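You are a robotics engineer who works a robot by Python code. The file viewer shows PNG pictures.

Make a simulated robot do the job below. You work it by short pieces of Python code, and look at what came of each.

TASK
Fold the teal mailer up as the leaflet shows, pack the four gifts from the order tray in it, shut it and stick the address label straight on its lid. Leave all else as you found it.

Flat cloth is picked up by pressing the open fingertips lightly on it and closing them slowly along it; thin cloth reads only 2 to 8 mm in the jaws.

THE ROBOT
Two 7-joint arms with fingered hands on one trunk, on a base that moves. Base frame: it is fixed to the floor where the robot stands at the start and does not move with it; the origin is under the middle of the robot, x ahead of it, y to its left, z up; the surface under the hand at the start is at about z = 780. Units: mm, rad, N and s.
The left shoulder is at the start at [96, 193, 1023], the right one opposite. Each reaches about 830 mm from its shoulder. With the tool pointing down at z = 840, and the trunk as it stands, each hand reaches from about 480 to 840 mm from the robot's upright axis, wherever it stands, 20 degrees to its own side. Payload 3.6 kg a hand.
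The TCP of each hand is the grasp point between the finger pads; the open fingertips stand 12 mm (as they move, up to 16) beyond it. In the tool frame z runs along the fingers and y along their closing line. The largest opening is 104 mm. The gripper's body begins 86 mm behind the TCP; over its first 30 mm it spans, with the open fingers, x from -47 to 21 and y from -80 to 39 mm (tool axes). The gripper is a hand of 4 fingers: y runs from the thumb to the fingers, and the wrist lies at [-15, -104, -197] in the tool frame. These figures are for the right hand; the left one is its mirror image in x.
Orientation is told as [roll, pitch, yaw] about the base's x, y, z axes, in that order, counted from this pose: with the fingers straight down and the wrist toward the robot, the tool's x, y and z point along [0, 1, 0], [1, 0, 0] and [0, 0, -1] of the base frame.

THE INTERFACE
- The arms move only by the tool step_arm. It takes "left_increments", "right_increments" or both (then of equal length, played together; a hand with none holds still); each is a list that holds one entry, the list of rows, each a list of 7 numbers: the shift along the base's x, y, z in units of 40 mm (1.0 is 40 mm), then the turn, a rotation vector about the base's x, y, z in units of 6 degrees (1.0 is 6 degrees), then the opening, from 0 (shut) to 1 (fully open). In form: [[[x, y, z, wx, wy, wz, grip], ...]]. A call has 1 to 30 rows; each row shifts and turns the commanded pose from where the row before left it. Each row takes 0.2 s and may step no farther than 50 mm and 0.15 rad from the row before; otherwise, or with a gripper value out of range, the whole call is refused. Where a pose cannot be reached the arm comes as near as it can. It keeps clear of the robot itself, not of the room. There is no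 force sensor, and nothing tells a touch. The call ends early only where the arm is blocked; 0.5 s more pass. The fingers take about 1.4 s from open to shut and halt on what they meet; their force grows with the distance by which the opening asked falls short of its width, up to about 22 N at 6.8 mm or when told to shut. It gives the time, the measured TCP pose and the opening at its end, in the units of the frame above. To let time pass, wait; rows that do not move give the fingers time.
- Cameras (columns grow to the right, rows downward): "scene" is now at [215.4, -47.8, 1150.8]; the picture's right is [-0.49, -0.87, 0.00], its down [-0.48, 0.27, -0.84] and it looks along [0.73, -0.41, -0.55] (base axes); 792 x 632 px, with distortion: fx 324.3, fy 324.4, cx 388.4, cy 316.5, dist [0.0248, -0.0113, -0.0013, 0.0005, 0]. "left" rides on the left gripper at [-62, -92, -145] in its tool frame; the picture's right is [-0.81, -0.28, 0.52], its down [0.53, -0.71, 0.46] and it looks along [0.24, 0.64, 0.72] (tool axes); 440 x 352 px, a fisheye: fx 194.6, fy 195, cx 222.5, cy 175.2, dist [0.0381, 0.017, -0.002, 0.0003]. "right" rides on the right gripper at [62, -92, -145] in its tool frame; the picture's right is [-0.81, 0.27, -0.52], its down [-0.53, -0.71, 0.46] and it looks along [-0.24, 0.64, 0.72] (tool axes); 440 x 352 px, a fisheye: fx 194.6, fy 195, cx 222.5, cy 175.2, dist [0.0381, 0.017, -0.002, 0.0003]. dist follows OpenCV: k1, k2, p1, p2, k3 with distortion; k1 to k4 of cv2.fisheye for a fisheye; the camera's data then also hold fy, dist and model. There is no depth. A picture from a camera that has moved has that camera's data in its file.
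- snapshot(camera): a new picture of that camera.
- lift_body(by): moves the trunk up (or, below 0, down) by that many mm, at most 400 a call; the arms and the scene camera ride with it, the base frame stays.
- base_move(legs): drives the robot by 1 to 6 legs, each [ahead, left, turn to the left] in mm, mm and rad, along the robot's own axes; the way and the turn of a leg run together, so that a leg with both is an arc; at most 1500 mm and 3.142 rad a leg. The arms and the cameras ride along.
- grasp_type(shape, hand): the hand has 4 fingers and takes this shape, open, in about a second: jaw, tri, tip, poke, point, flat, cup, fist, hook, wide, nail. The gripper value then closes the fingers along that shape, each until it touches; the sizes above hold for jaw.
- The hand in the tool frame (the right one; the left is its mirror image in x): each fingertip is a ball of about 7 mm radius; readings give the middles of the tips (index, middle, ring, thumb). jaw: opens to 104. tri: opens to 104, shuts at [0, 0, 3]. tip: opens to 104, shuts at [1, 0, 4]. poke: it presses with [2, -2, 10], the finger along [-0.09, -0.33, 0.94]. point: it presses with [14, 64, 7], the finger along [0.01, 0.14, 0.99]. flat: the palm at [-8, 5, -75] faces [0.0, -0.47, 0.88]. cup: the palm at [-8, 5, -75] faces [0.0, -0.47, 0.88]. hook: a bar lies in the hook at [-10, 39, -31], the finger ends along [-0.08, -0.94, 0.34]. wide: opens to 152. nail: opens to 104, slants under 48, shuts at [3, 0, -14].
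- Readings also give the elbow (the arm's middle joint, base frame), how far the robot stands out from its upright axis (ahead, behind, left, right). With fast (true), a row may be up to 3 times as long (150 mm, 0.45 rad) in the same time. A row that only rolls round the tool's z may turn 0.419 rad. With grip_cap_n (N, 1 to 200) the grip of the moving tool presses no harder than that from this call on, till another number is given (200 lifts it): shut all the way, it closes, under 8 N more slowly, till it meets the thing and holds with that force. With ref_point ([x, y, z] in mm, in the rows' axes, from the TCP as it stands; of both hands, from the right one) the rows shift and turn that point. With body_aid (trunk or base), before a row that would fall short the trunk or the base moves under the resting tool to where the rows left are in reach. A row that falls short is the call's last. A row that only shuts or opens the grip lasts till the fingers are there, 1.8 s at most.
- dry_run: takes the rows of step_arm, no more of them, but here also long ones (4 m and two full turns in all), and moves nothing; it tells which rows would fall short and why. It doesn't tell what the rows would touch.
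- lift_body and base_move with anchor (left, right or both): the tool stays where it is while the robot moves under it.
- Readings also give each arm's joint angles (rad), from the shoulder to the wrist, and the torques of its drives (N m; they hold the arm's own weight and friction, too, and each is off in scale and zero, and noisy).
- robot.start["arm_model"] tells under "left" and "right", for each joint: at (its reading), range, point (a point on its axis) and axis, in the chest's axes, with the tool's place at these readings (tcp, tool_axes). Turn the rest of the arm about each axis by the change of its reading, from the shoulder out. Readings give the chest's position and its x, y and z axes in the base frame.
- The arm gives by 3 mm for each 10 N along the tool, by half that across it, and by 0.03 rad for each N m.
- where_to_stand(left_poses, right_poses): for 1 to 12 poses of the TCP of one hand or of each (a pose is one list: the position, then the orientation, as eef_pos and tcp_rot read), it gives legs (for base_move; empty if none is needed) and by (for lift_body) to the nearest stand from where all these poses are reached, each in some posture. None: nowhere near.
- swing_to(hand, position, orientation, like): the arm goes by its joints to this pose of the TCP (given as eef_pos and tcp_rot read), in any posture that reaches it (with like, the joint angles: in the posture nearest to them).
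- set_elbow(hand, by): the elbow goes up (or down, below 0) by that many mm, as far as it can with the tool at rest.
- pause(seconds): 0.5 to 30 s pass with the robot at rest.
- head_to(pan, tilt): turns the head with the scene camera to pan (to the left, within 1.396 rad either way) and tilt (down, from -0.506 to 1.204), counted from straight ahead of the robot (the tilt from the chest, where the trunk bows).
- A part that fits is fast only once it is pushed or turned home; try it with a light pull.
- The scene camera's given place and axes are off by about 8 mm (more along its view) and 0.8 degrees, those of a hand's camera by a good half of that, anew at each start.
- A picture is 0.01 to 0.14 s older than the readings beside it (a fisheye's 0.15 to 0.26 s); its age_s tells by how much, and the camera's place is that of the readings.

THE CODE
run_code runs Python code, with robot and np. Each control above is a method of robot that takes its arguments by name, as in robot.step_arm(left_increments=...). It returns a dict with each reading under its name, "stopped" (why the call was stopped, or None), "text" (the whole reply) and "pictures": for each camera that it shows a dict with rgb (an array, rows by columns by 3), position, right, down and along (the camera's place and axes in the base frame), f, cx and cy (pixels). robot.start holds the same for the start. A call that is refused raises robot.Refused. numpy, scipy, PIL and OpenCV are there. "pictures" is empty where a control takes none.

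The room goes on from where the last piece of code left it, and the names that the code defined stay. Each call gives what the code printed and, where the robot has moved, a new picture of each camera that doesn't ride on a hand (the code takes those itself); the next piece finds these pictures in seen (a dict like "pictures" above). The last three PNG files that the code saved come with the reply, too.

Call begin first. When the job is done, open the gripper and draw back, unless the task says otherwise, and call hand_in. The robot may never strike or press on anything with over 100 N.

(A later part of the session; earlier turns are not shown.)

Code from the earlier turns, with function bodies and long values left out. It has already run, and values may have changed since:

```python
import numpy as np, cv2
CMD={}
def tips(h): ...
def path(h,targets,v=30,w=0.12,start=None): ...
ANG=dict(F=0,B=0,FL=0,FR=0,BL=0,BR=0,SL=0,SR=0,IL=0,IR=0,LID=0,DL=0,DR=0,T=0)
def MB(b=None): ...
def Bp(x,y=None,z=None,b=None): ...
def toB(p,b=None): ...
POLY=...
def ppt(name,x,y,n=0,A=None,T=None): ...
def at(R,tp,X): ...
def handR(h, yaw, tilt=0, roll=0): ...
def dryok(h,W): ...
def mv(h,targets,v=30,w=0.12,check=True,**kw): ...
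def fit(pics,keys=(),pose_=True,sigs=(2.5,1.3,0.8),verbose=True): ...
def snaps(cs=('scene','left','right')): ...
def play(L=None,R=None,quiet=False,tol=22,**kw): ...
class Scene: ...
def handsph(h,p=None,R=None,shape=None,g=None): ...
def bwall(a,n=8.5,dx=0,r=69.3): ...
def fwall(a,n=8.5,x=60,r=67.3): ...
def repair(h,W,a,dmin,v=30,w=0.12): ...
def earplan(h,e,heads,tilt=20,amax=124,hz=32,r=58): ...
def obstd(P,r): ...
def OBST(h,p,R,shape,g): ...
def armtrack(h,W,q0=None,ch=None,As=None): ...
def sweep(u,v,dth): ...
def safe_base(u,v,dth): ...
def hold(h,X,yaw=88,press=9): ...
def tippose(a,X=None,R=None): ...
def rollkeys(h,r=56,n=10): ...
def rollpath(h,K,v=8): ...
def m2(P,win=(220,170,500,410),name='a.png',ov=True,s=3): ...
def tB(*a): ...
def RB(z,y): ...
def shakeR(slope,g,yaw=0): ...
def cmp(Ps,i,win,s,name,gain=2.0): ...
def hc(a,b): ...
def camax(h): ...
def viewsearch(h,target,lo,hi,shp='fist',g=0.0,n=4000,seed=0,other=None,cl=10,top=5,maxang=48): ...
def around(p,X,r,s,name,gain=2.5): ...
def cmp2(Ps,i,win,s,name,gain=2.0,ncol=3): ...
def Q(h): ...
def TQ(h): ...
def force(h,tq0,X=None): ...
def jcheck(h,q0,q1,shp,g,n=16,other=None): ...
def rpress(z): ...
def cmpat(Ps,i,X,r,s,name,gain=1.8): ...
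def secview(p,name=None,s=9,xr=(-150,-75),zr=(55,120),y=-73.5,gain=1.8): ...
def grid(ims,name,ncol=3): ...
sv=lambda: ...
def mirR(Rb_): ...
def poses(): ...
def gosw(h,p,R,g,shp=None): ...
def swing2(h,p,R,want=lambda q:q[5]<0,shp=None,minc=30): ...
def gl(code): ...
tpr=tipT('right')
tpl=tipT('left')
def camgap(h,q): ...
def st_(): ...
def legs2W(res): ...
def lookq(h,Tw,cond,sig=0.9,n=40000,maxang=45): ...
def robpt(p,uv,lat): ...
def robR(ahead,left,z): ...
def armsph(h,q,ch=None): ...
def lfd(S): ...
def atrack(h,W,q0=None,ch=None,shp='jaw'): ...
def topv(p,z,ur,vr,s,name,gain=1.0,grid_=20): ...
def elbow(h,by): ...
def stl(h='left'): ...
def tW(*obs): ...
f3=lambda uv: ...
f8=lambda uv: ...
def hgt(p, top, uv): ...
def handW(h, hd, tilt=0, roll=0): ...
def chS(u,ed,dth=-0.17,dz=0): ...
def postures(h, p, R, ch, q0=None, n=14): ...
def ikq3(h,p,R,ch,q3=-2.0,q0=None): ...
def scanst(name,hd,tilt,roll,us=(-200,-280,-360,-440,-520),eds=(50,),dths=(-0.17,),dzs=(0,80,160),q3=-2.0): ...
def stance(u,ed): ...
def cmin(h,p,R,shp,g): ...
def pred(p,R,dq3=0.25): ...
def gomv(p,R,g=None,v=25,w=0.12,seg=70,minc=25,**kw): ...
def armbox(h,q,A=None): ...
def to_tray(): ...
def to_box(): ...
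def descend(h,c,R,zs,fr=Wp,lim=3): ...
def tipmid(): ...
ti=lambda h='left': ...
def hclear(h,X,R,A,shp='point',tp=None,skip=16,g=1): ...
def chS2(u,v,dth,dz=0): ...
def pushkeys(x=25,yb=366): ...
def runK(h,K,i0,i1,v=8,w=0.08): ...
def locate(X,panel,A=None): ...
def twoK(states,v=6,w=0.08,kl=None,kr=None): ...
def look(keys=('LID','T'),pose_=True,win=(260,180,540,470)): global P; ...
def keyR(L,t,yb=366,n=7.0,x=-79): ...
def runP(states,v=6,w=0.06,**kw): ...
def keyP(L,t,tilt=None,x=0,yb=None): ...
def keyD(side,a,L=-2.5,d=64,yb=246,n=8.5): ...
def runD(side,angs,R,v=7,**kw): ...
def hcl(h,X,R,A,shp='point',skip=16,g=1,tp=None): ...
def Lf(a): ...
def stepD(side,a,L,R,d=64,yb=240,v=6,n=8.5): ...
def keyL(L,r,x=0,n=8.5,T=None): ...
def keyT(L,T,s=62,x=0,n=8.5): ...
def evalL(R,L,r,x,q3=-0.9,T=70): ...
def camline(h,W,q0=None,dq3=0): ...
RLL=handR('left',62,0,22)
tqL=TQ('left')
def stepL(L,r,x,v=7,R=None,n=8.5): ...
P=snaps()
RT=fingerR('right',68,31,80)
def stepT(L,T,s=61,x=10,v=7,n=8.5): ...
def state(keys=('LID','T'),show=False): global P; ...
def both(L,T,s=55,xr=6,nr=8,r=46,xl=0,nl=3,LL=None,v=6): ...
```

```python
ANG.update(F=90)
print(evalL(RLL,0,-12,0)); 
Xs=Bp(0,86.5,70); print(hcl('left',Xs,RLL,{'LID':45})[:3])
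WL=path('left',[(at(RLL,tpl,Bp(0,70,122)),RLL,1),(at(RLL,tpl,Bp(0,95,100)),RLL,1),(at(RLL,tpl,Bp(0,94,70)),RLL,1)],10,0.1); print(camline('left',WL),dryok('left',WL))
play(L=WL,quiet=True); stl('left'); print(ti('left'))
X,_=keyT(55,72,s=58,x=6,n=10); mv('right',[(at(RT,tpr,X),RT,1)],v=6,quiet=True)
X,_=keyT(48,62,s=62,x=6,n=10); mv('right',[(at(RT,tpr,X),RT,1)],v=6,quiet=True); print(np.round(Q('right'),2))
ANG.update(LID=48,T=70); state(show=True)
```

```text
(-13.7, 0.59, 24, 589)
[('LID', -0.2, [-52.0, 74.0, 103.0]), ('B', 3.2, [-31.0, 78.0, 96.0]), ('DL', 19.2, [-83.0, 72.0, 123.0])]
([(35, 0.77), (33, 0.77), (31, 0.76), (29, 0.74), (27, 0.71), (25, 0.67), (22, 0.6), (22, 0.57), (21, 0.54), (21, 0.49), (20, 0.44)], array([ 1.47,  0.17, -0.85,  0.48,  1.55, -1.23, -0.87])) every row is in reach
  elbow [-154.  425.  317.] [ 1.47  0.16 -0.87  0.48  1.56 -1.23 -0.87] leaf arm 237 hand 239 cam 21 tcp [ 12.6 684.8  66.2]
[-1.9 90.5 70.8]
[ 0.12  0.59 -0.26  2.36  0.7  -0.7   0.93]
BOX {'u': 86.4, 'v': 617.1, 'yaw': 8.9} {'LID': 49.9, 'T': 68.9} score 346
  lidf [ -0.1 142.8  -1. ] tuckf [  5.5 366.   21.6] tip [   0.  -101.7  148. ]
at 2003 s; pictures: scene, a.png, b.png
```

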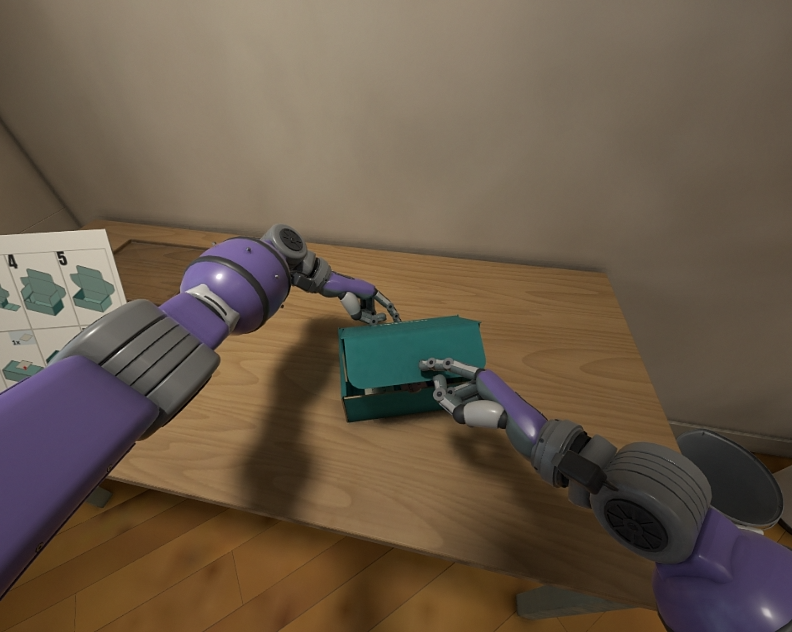

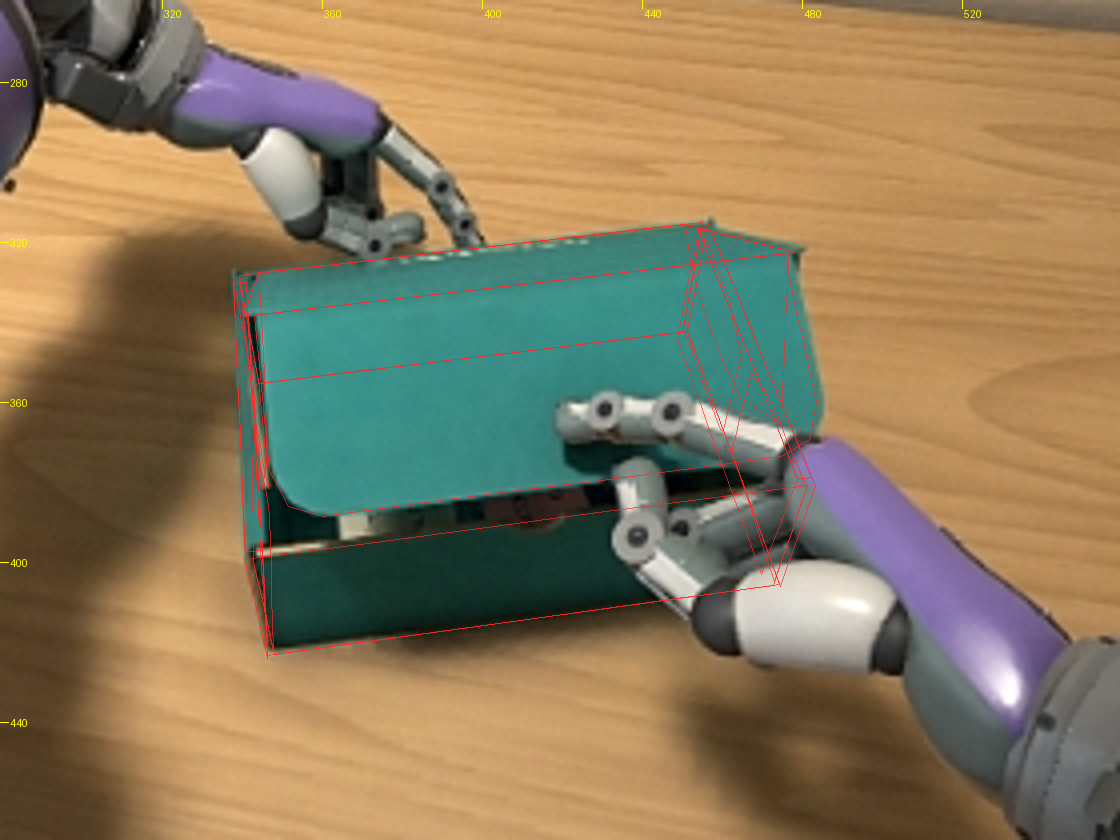

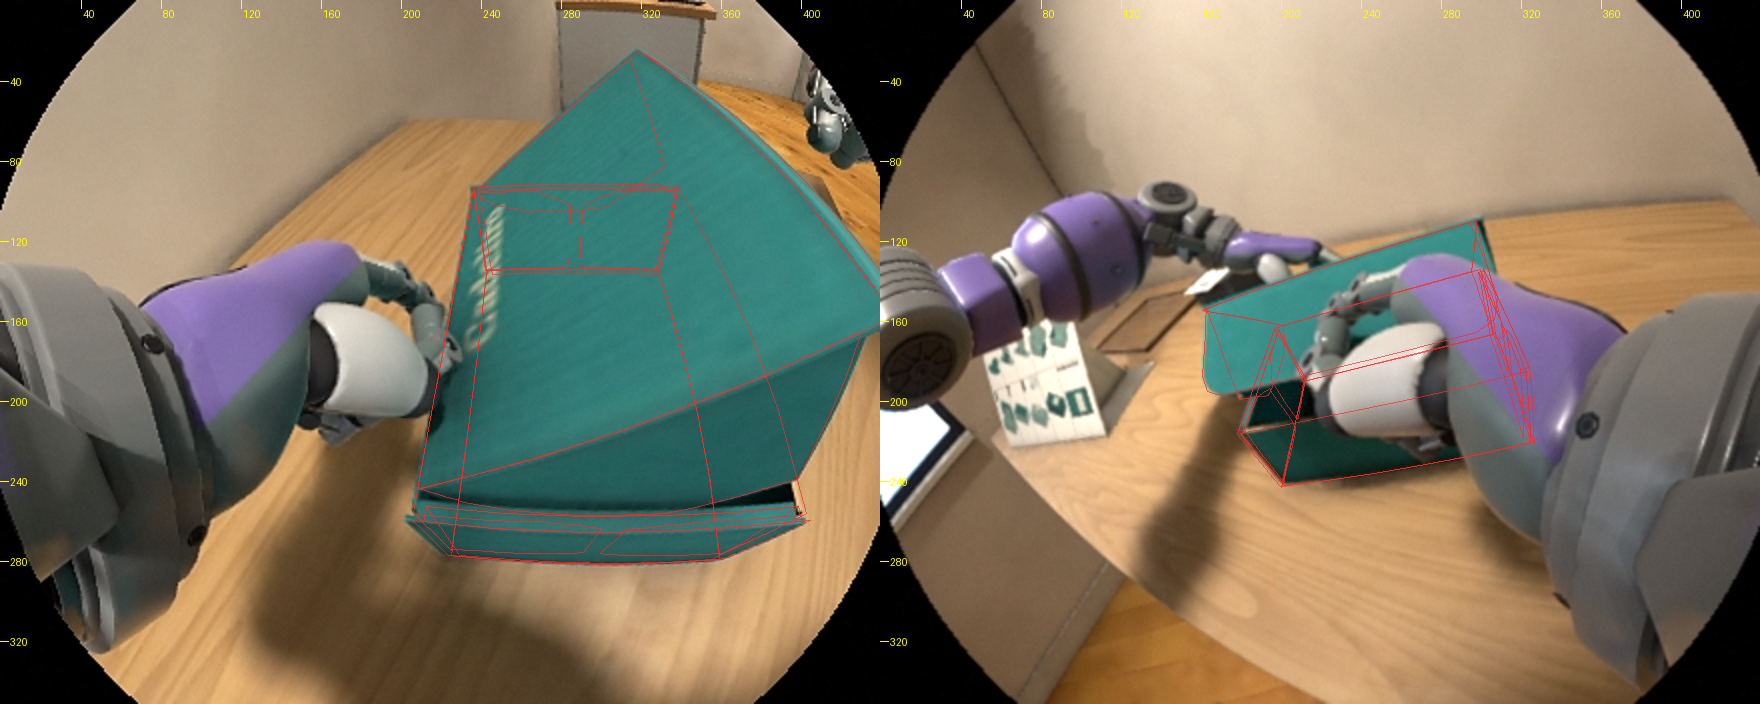

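```python
mv('left',[(at(RLL,tpl,Bp(0,90.5,70)),RLL,1)],v=5,quiet=True); print(ti('left')); tqL=TQ('left'); tqR=TQ('right')
for L,T in [(50,66),(51,75),(52,84),(53,92)]: stepT(L,T,s=63,x=2,n=8)
ANG.update(LID=54,T=90); state(); print(ti('left'))
for L,T in [(53.5,98),(54,104)]: stepT(L,T,s=63,x=2,n=7.5)
ANG.update(LID=56,T=101); state(show=True); print(ti('left'))
```

```text
[-1.7 87.8 72.3]
50 66 [  2.  -95.4 163.7] [  0.4 -96.  163.4] [-2.4  1.6 -1.4]
51 75 [  2.  -92.8 151.5] [  1.4 -93.8 150.7] [-0.6  1.  -0.9]
52 84 [  2.  -88.5 140.2] [  0.3 -91.6 140.8] [-1.   2.8 -1.6]
53 92 [  2.  -83.4 130.7] [  1.6 -83.3 131.2] [-2.2  3.2 -0.8]
BOX {'u': 87.0, 'v': 616.4, 'yaw': 10.7} {'LID': 54.6, 'T': 93.6} score 346
  lidf [  1.6 145.4  -4.8] tuckf [ -1.5 367.8  10.8] tip [  0.  -83.4 110.1]
[ 1.6 87.5 72. ]
53.5 98 [  2.  -78.2 124.8] [ -0.5 -79.5 125.6] [ 0.7  1.8 -0.5]
54 104 [  2.  -73.  119.9] [  1.1 -74.9 119. ] [-1.1  4.7 -1.1]
BOX {'u': 87.4, 'v': 618.5, 'yaw': 11.7} {'LID': 57.2, 'T': 100.8} score 362
  lidf [  2.2 147.3  -6.2] tuckf [ -1.  367.3   9. ] tip [  0.  -75.9  98.3]
[ 2.2 85.7 72.3]
at 2009 s; pictures: scene, a.png, b.png
```

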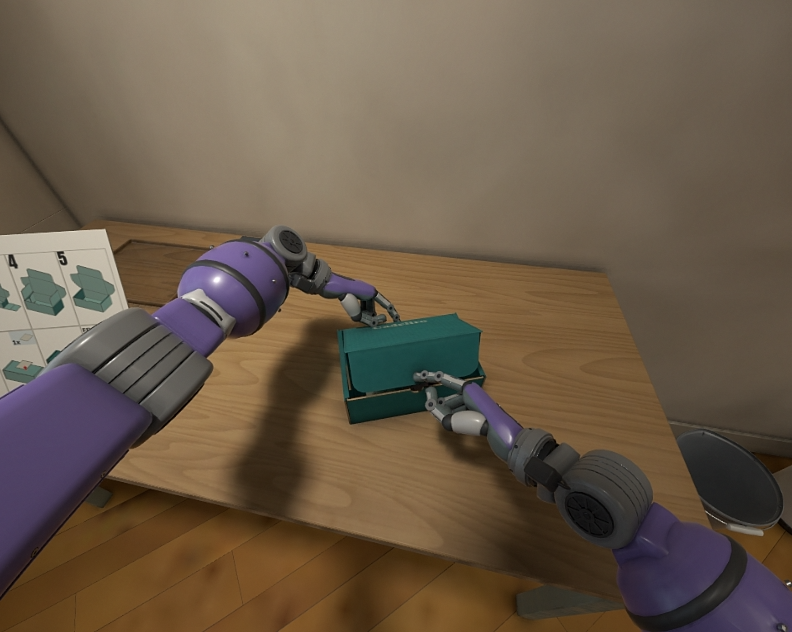

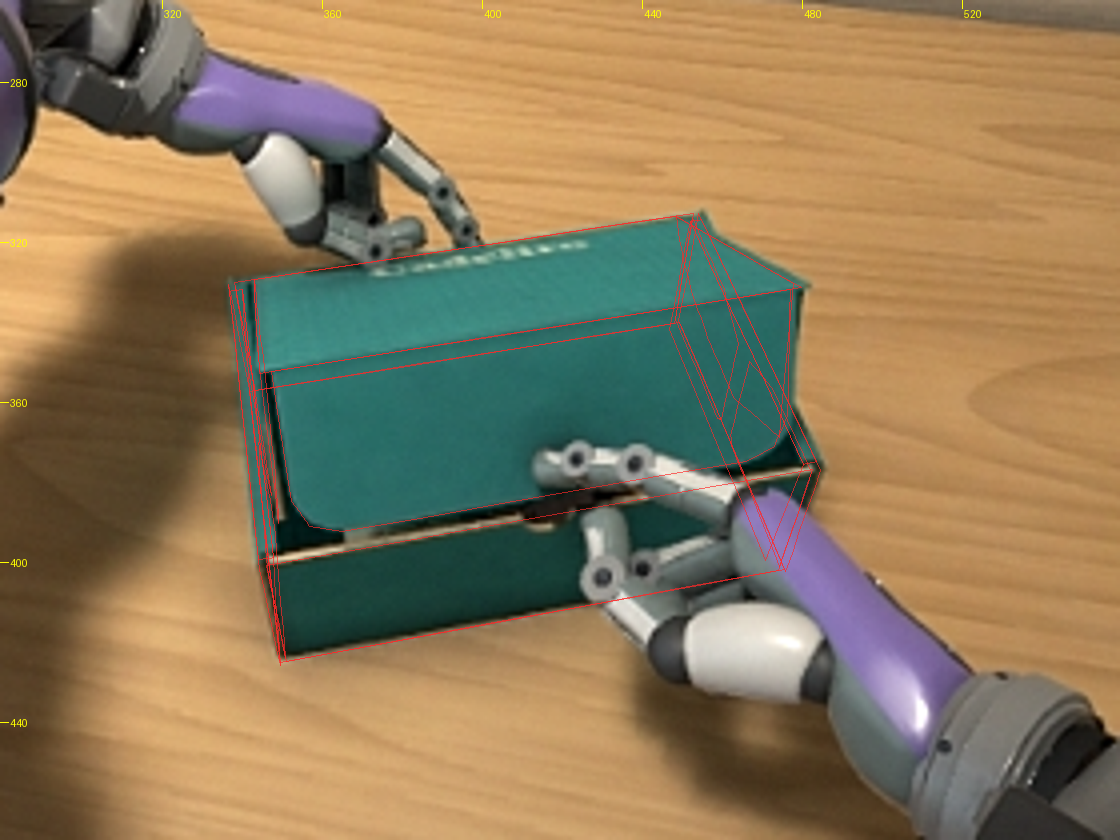

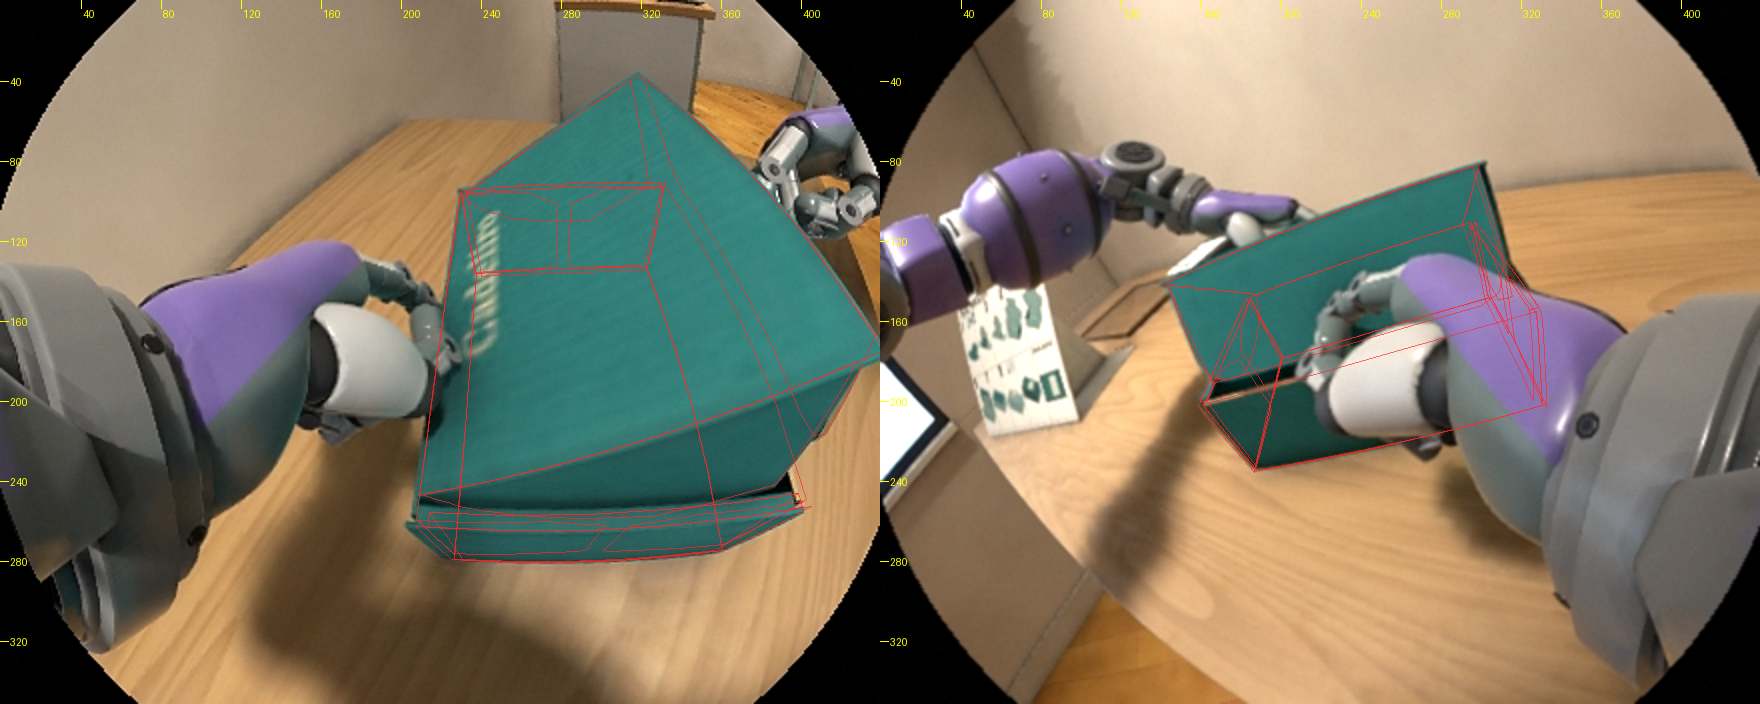

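```python
stepT(56.5,109.5,s=58,x=-4,n=7)
ANG.update(LID=57.5,T=107); state(); print(ti('left'))
tp_=np.array(ppt('T',0,386,0)); assert tp_[1]>-71.5,tp_
stepT(59.5,110,s=58,x=-4,n=7)
ANG.update(LID=60,T=108); state(show=True); print(ti('left'))
```

```text
56.5 109.5 [ -4.  -67.1 115.4] [ -2.2 -66.6 115.4] [-4.1  6.6 -1.8]
BOX {'u': 87.4, 'v': 618.5, 'yaw': 11.6} {'LID': 56.9, 'T': 107.4} score 377
  lidf [  2.1 147.6  -6.1] tuckf [ -2.2 367.5   4.5] tip [  0.  -67.6  96.4]
[ 2.1 85.4 72.5]
59.5 110 [ -4.  -68.  107.6] [ -3.5 -68.1 106.8] [-1.3  4.  -1.2]
BOX {'u': 88.2, 'v': 618.1, 'yaw': 11.5} {'LID': 59.6, 'T': 108.6} score 381
  lidf [  3.5 147.5  -6.2] tuckf [ -4.  368.9   4.9] tip [  0.  -66.5  89. ]
[ 3.5 86.  72.7]
at 2012 s; pictures: scene, a.png, b.png
```

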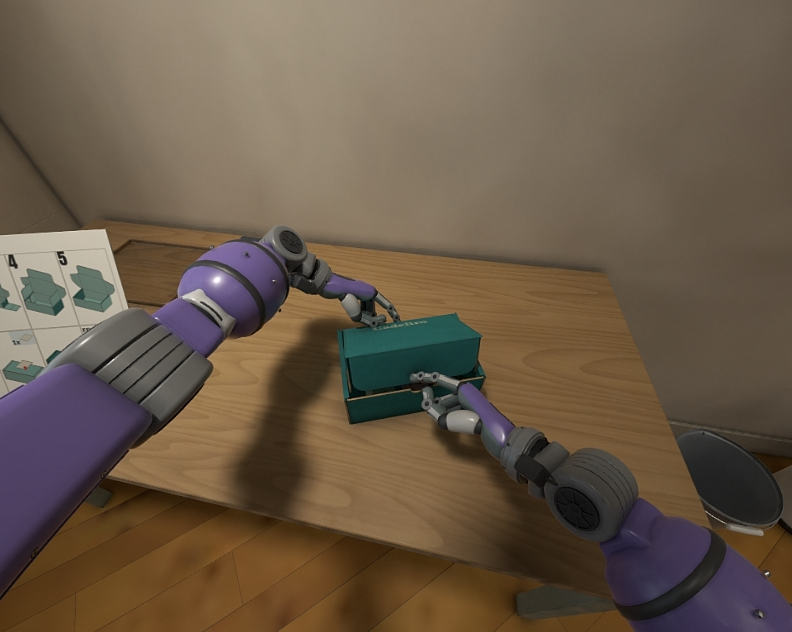

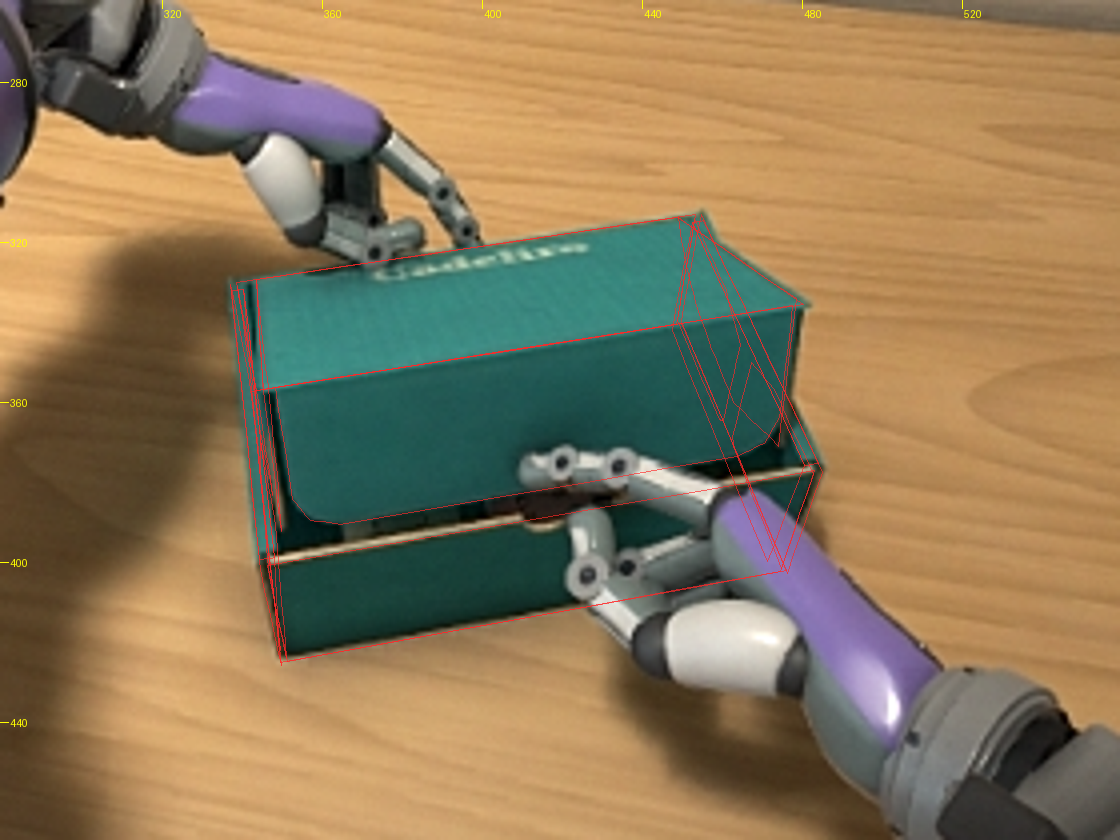

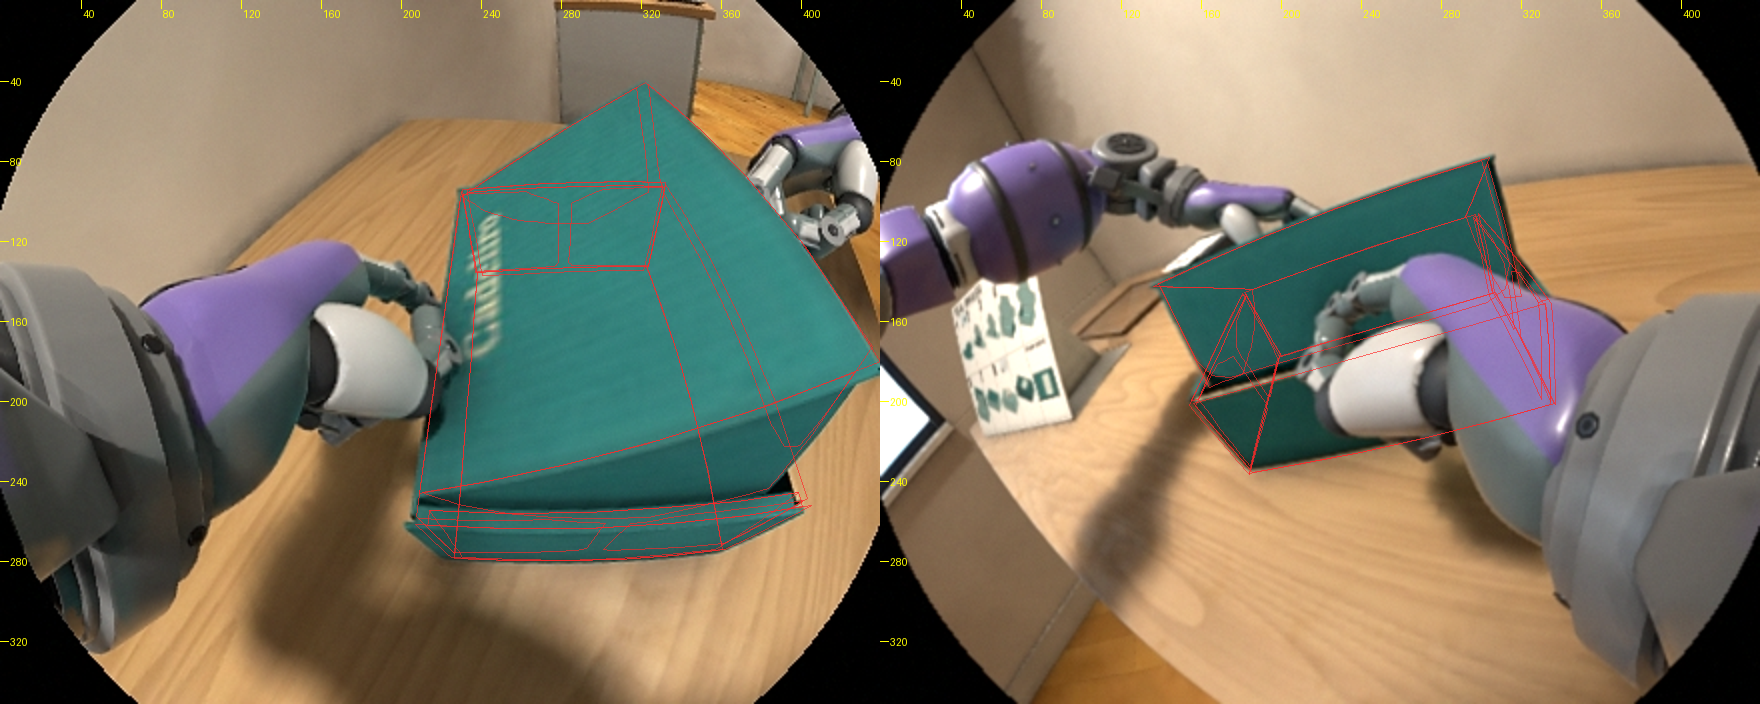

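```python
stepT(62.5,108.5,s=58,x=-3,n=7); stepT(65.2,107.5,s=58,x=-3,n=7)
ANG.update(LID=65,T=106); state(show=True); print(ti('left'))
```

```text
62.5 108.5 [ -3.  -70.4 100.4] [ -3.  -70.9  99.3] [ 0.2  2.2 -0.1]
65.2 107.5 [ -3.  -72.   93.6] [ -3.2 -71.5  94.4] [ 0.6  1.  -0.4]
BOX {'u': 87.6, 'v': 618.8, 'yaw': 11.8} {'LID': 63.1, 'T': 105.0} score 389
  lidf [  3.9 148.3  -7.3] tuckf [ -3.1 373.2   3.9] tip [  0.  -71.1  81.1]
[ 3.9 85.5 72.6]
at 2014 s; pictures: scene, a.png, b.png
```

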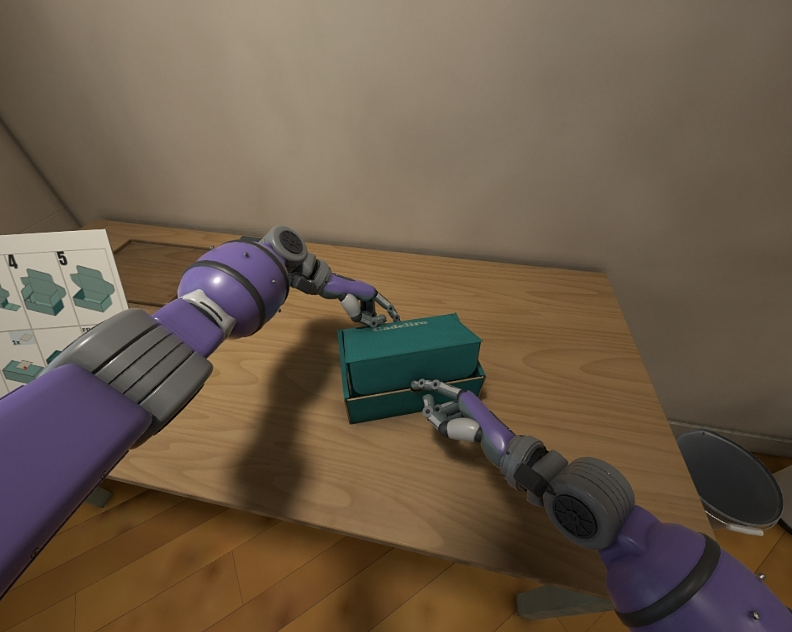

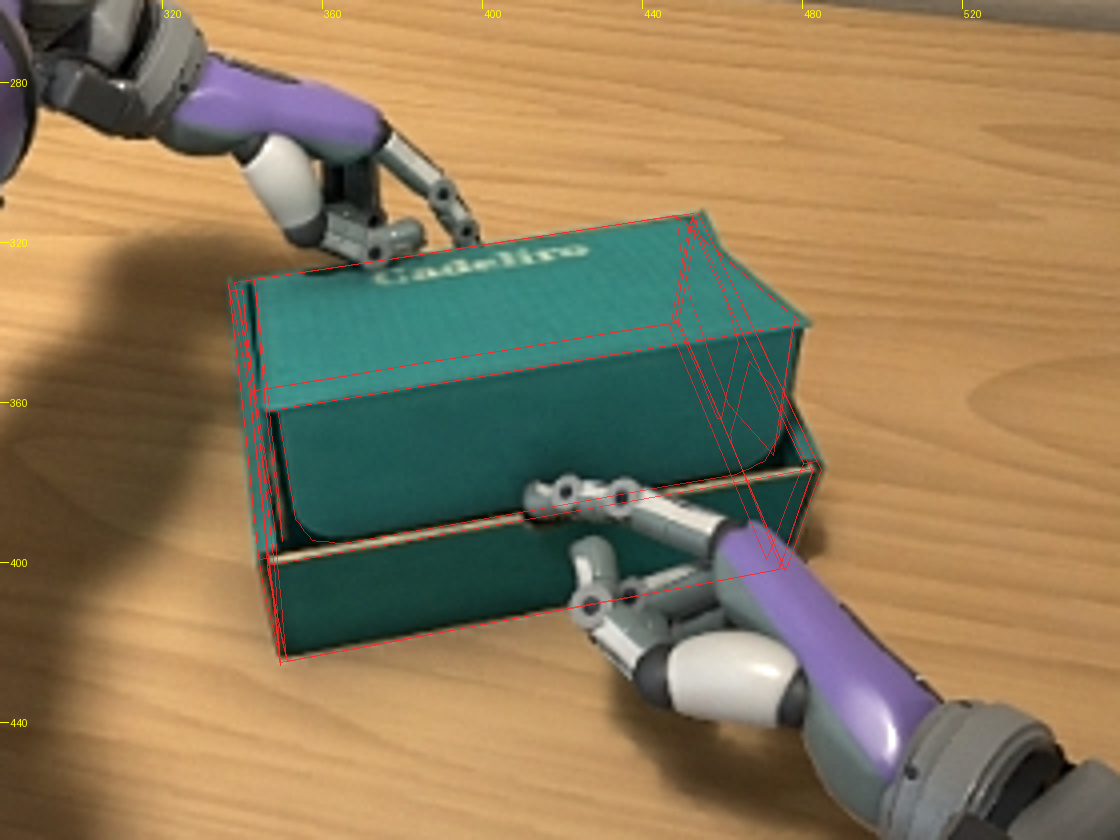

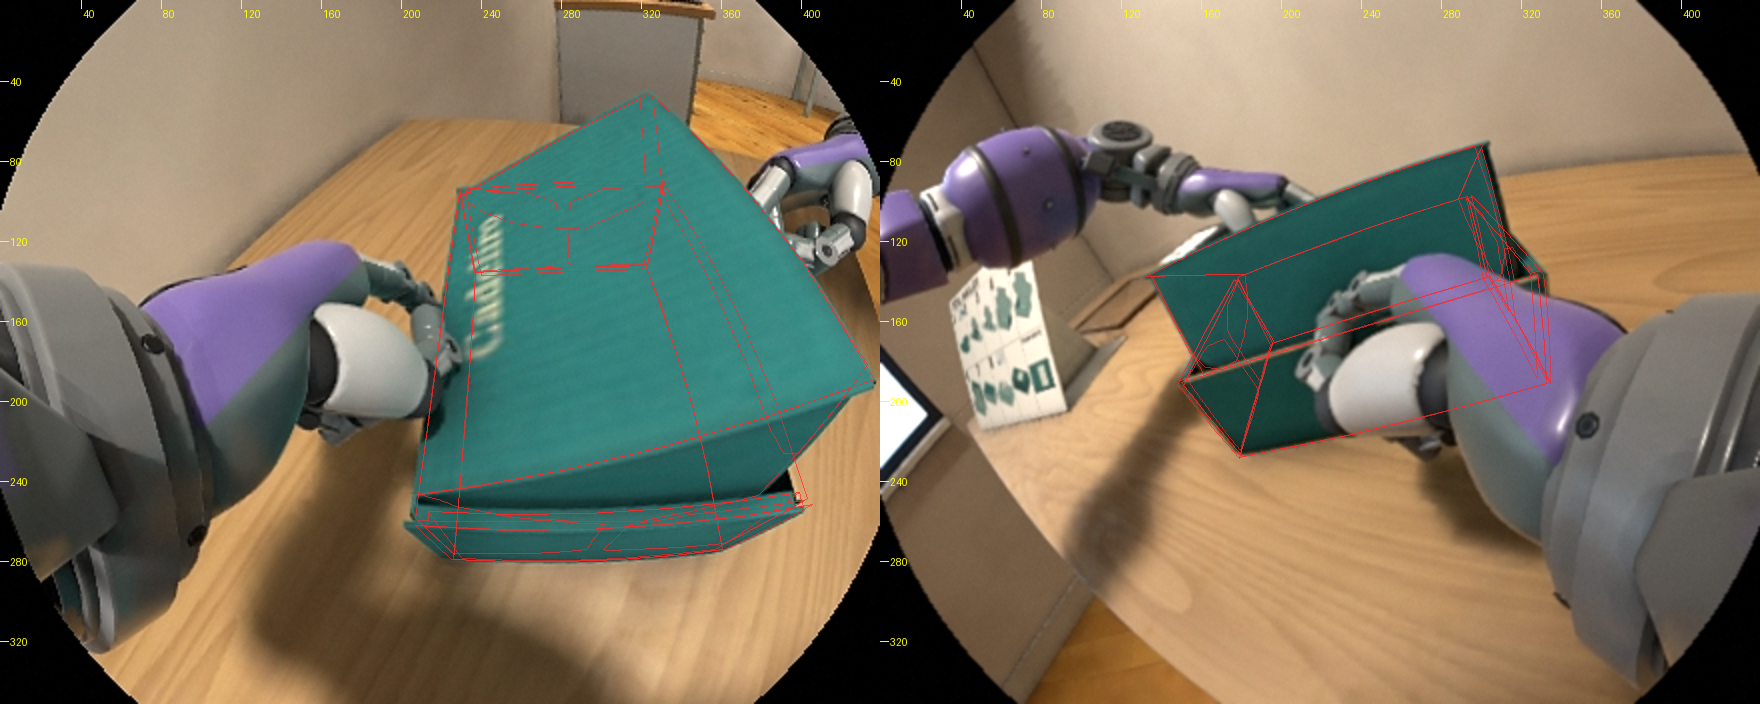

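```python
print(hcl('right',Bp(-2,-70.5,87),RT,{})[:3])
mv('right',[(at(RT,tpr,Bp(-2,-70.5,90)),RT,1),(at(RT,tpr,Bp(-2,-70.5,86.5)),RT,1)],v=4,quiet=True,check=False); print(ti('right'),force('right',tqR,tips('right')[0]))
ANG.update(LID=66,T=105); state(show=True); print(ti('left'))
```

```text
[('T', -1.9, [12.0, -75.0, 96.0]), ('F', 2.9, [12.0, -75.0, 96.0]), ('LID', 48.4, [32.0, -89.0, 109.0])]
[ -2.7 -71.3  88. ] [-1.1  2.4 -0.5]
BOX {'u': 87.4, 'v': 619.6, 'yaw': 11.7} {'LID': 64.1, 'T': 103.9} score 389
  lidf [  3.9 149.   -7.7] tuckf [ -2.6 377.    1.9] tip [  0.  -72.4  78.8]
[ 3.9 84.9 72.7]
at 2015 s; pictures: scene, a.png, b.png
```

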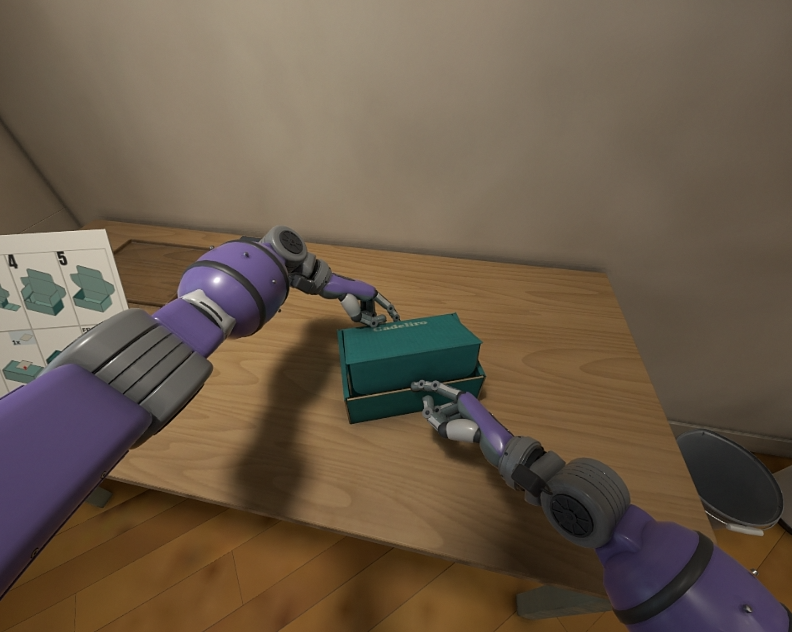

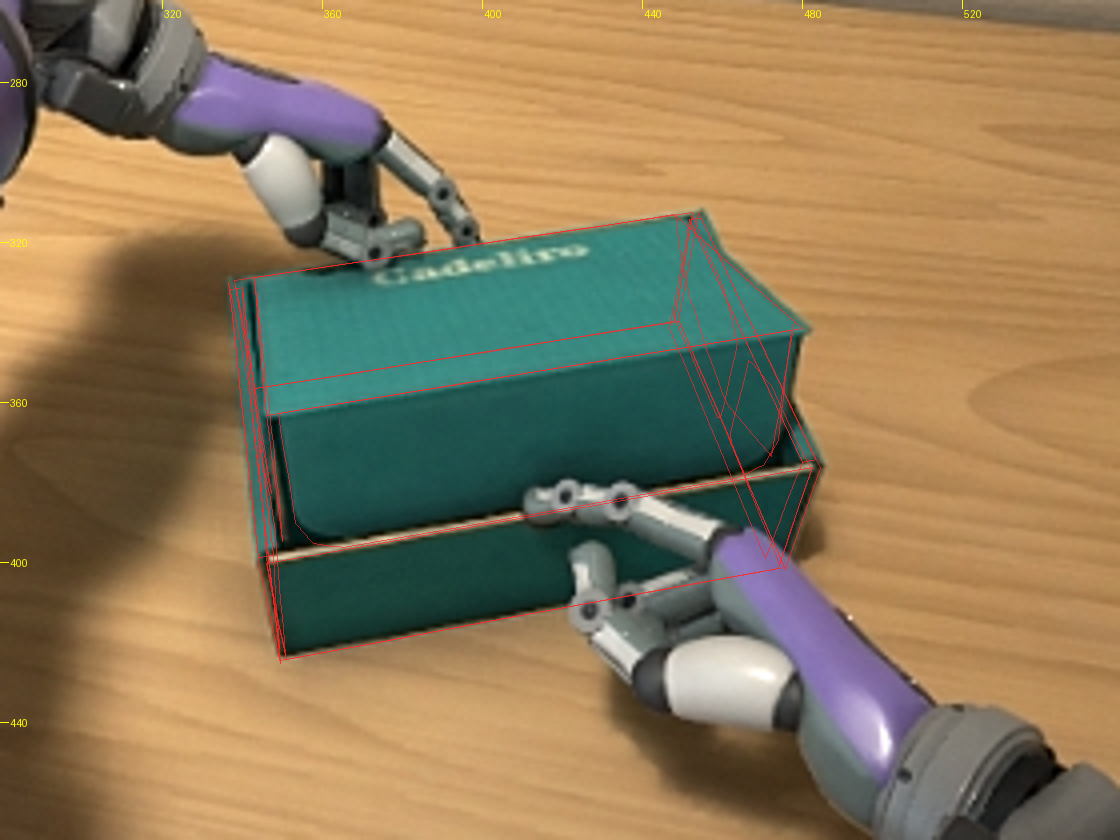

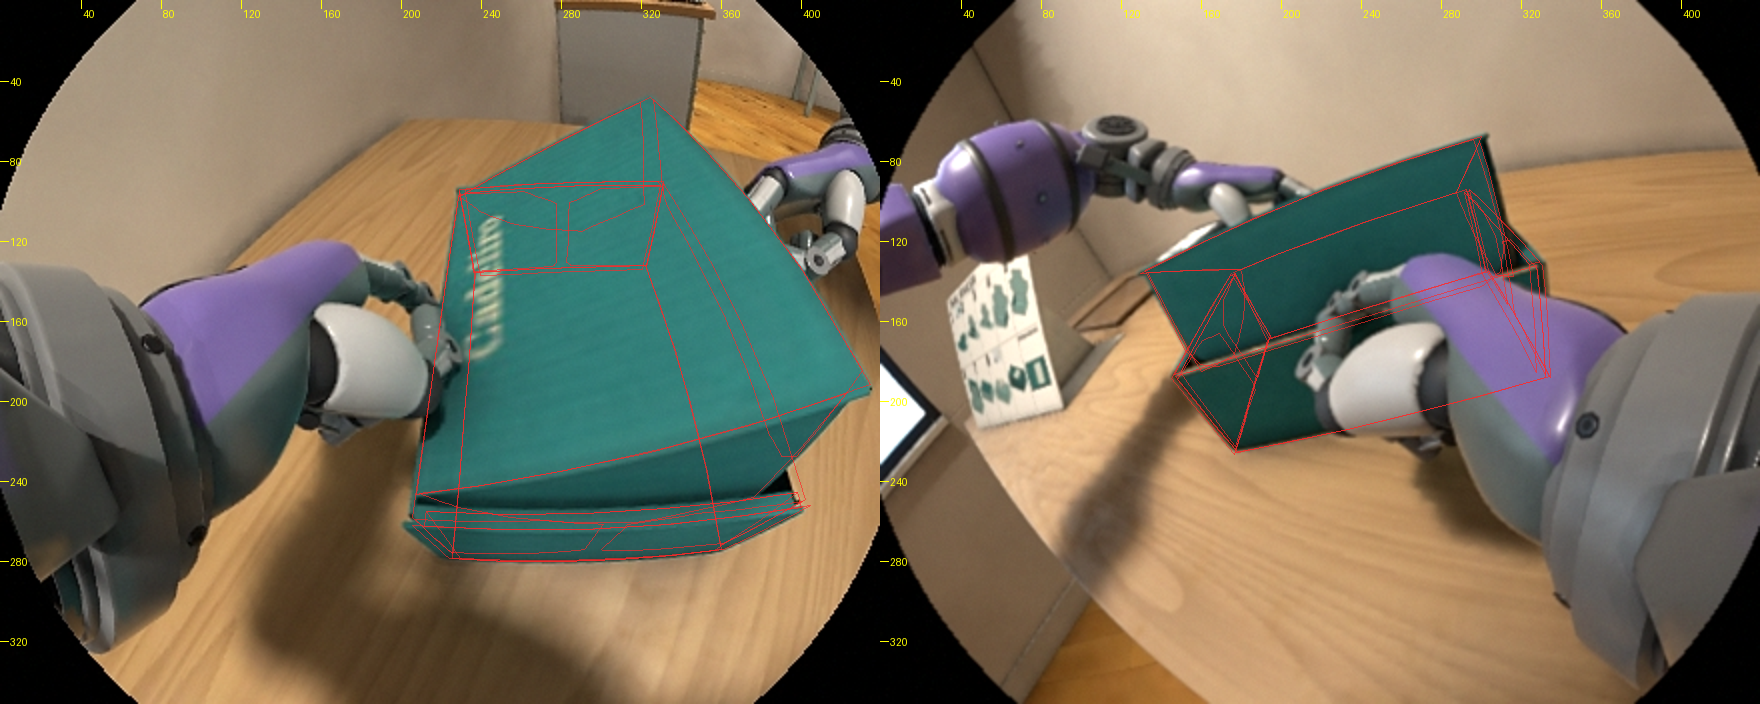

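```python
Xc=CMD['left'][0]+CMD['left'][1]@tpl; print(toB(Xc))
def lidreq(R,X):
    S=handsph('left',at(R,tpl,X),R,'point',1)[13:]; B_=toB(S[:,:3]); best=None
    for L in np.arange(55,92,1.):
        d=Scene(dict(ANG,LID=L)).dist(B_)[:,list(POLY).index('LID')]-S[:,3]
        nn=np.array([locate(b,'LID',dict(ANG,LID=L))[2] for b in B_])
        ins=(B_[:,1]<72)&(np.abs(B_[:,0])<106)
        dd=np.where(ins,nn-S[:,3]-1.5,99)
        if dd.min()>0: j=np.argmin(dd); return L,B_[j].round(0).tolist()
    return 99,None
for yaw,tilt,roll in [(62,0,22),(55,0,15),(50,0,10),(45,0,5),(40,0,5),(40,5,0),(30,0,0)]:
    R=MB()@MB().T@handR('left',yaw-3,tilt,roll)
    print(yaw,tilt,roll,lidreq(R,Xc),[(a,b) for a,b,_ in hcl('left',Xc,R,{'LID':90})[:2]])
```

```text
[ 2.86 88.16 70.  ]
62 0 22 (np.float64(57.0), [-42.0, 71.0, 101.0]) [('LID', -1.5), ('B', -1.5)]
55 0 15 (np.float64(84.0), [-71.0, 70.0, 95.0]) [('LID', -0.5), ('B', -0.5)]
50 0 10 (np.float64(80.0), [-57.0, 71.0, 96.0]) [('LID', 0.5), ('B', 0.5)]
45 0 5 (np.float64(80.0), [-16.0, 63.0, 96.0]) [('B', 1.4), ('LID', 1.4)]
40 0 5 (np.float64(81.0), [-14.0, 62.0, 96.0]) [('B', 1.2), ('LID', 1.2)]
40 5 0 (99, None) [('B', -0.7), ('LID', -0.7)]
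30 0 0 (np.float64(84.0), [-7.0, 58.0, 96.0]) [('B', 0.3), ('LID', 0.3)]
at 2015 s; pictures: none, as the robot has not moved
```

```python
mv('right',[(at(RT,tpr,Bp(-2,-76,86.5)),RT,1)],v=2,quiet=True,check=False)
mv('right',[(at(RT,tpr,Bp(-2,-88,89)),RT,1)],v=5,quiet=True,check=False); print(ti('right'))
ANG.update(LID=64,T=103); state(show=True)
```

```text
[ -1.5 -88.3  90. ]
BOX {'u': 87.8, 'v': 619.4, 'yaw': 11.7} {'LID': 63.6, 'T': 101.5} score 387
  lidf [  2.8 148.3  -7.4] tuckf [ -2.  380.7  14.5] tip [  0.  -75.6  80.9]
at 2018 s; pictures: scene, a.png, b.png
```

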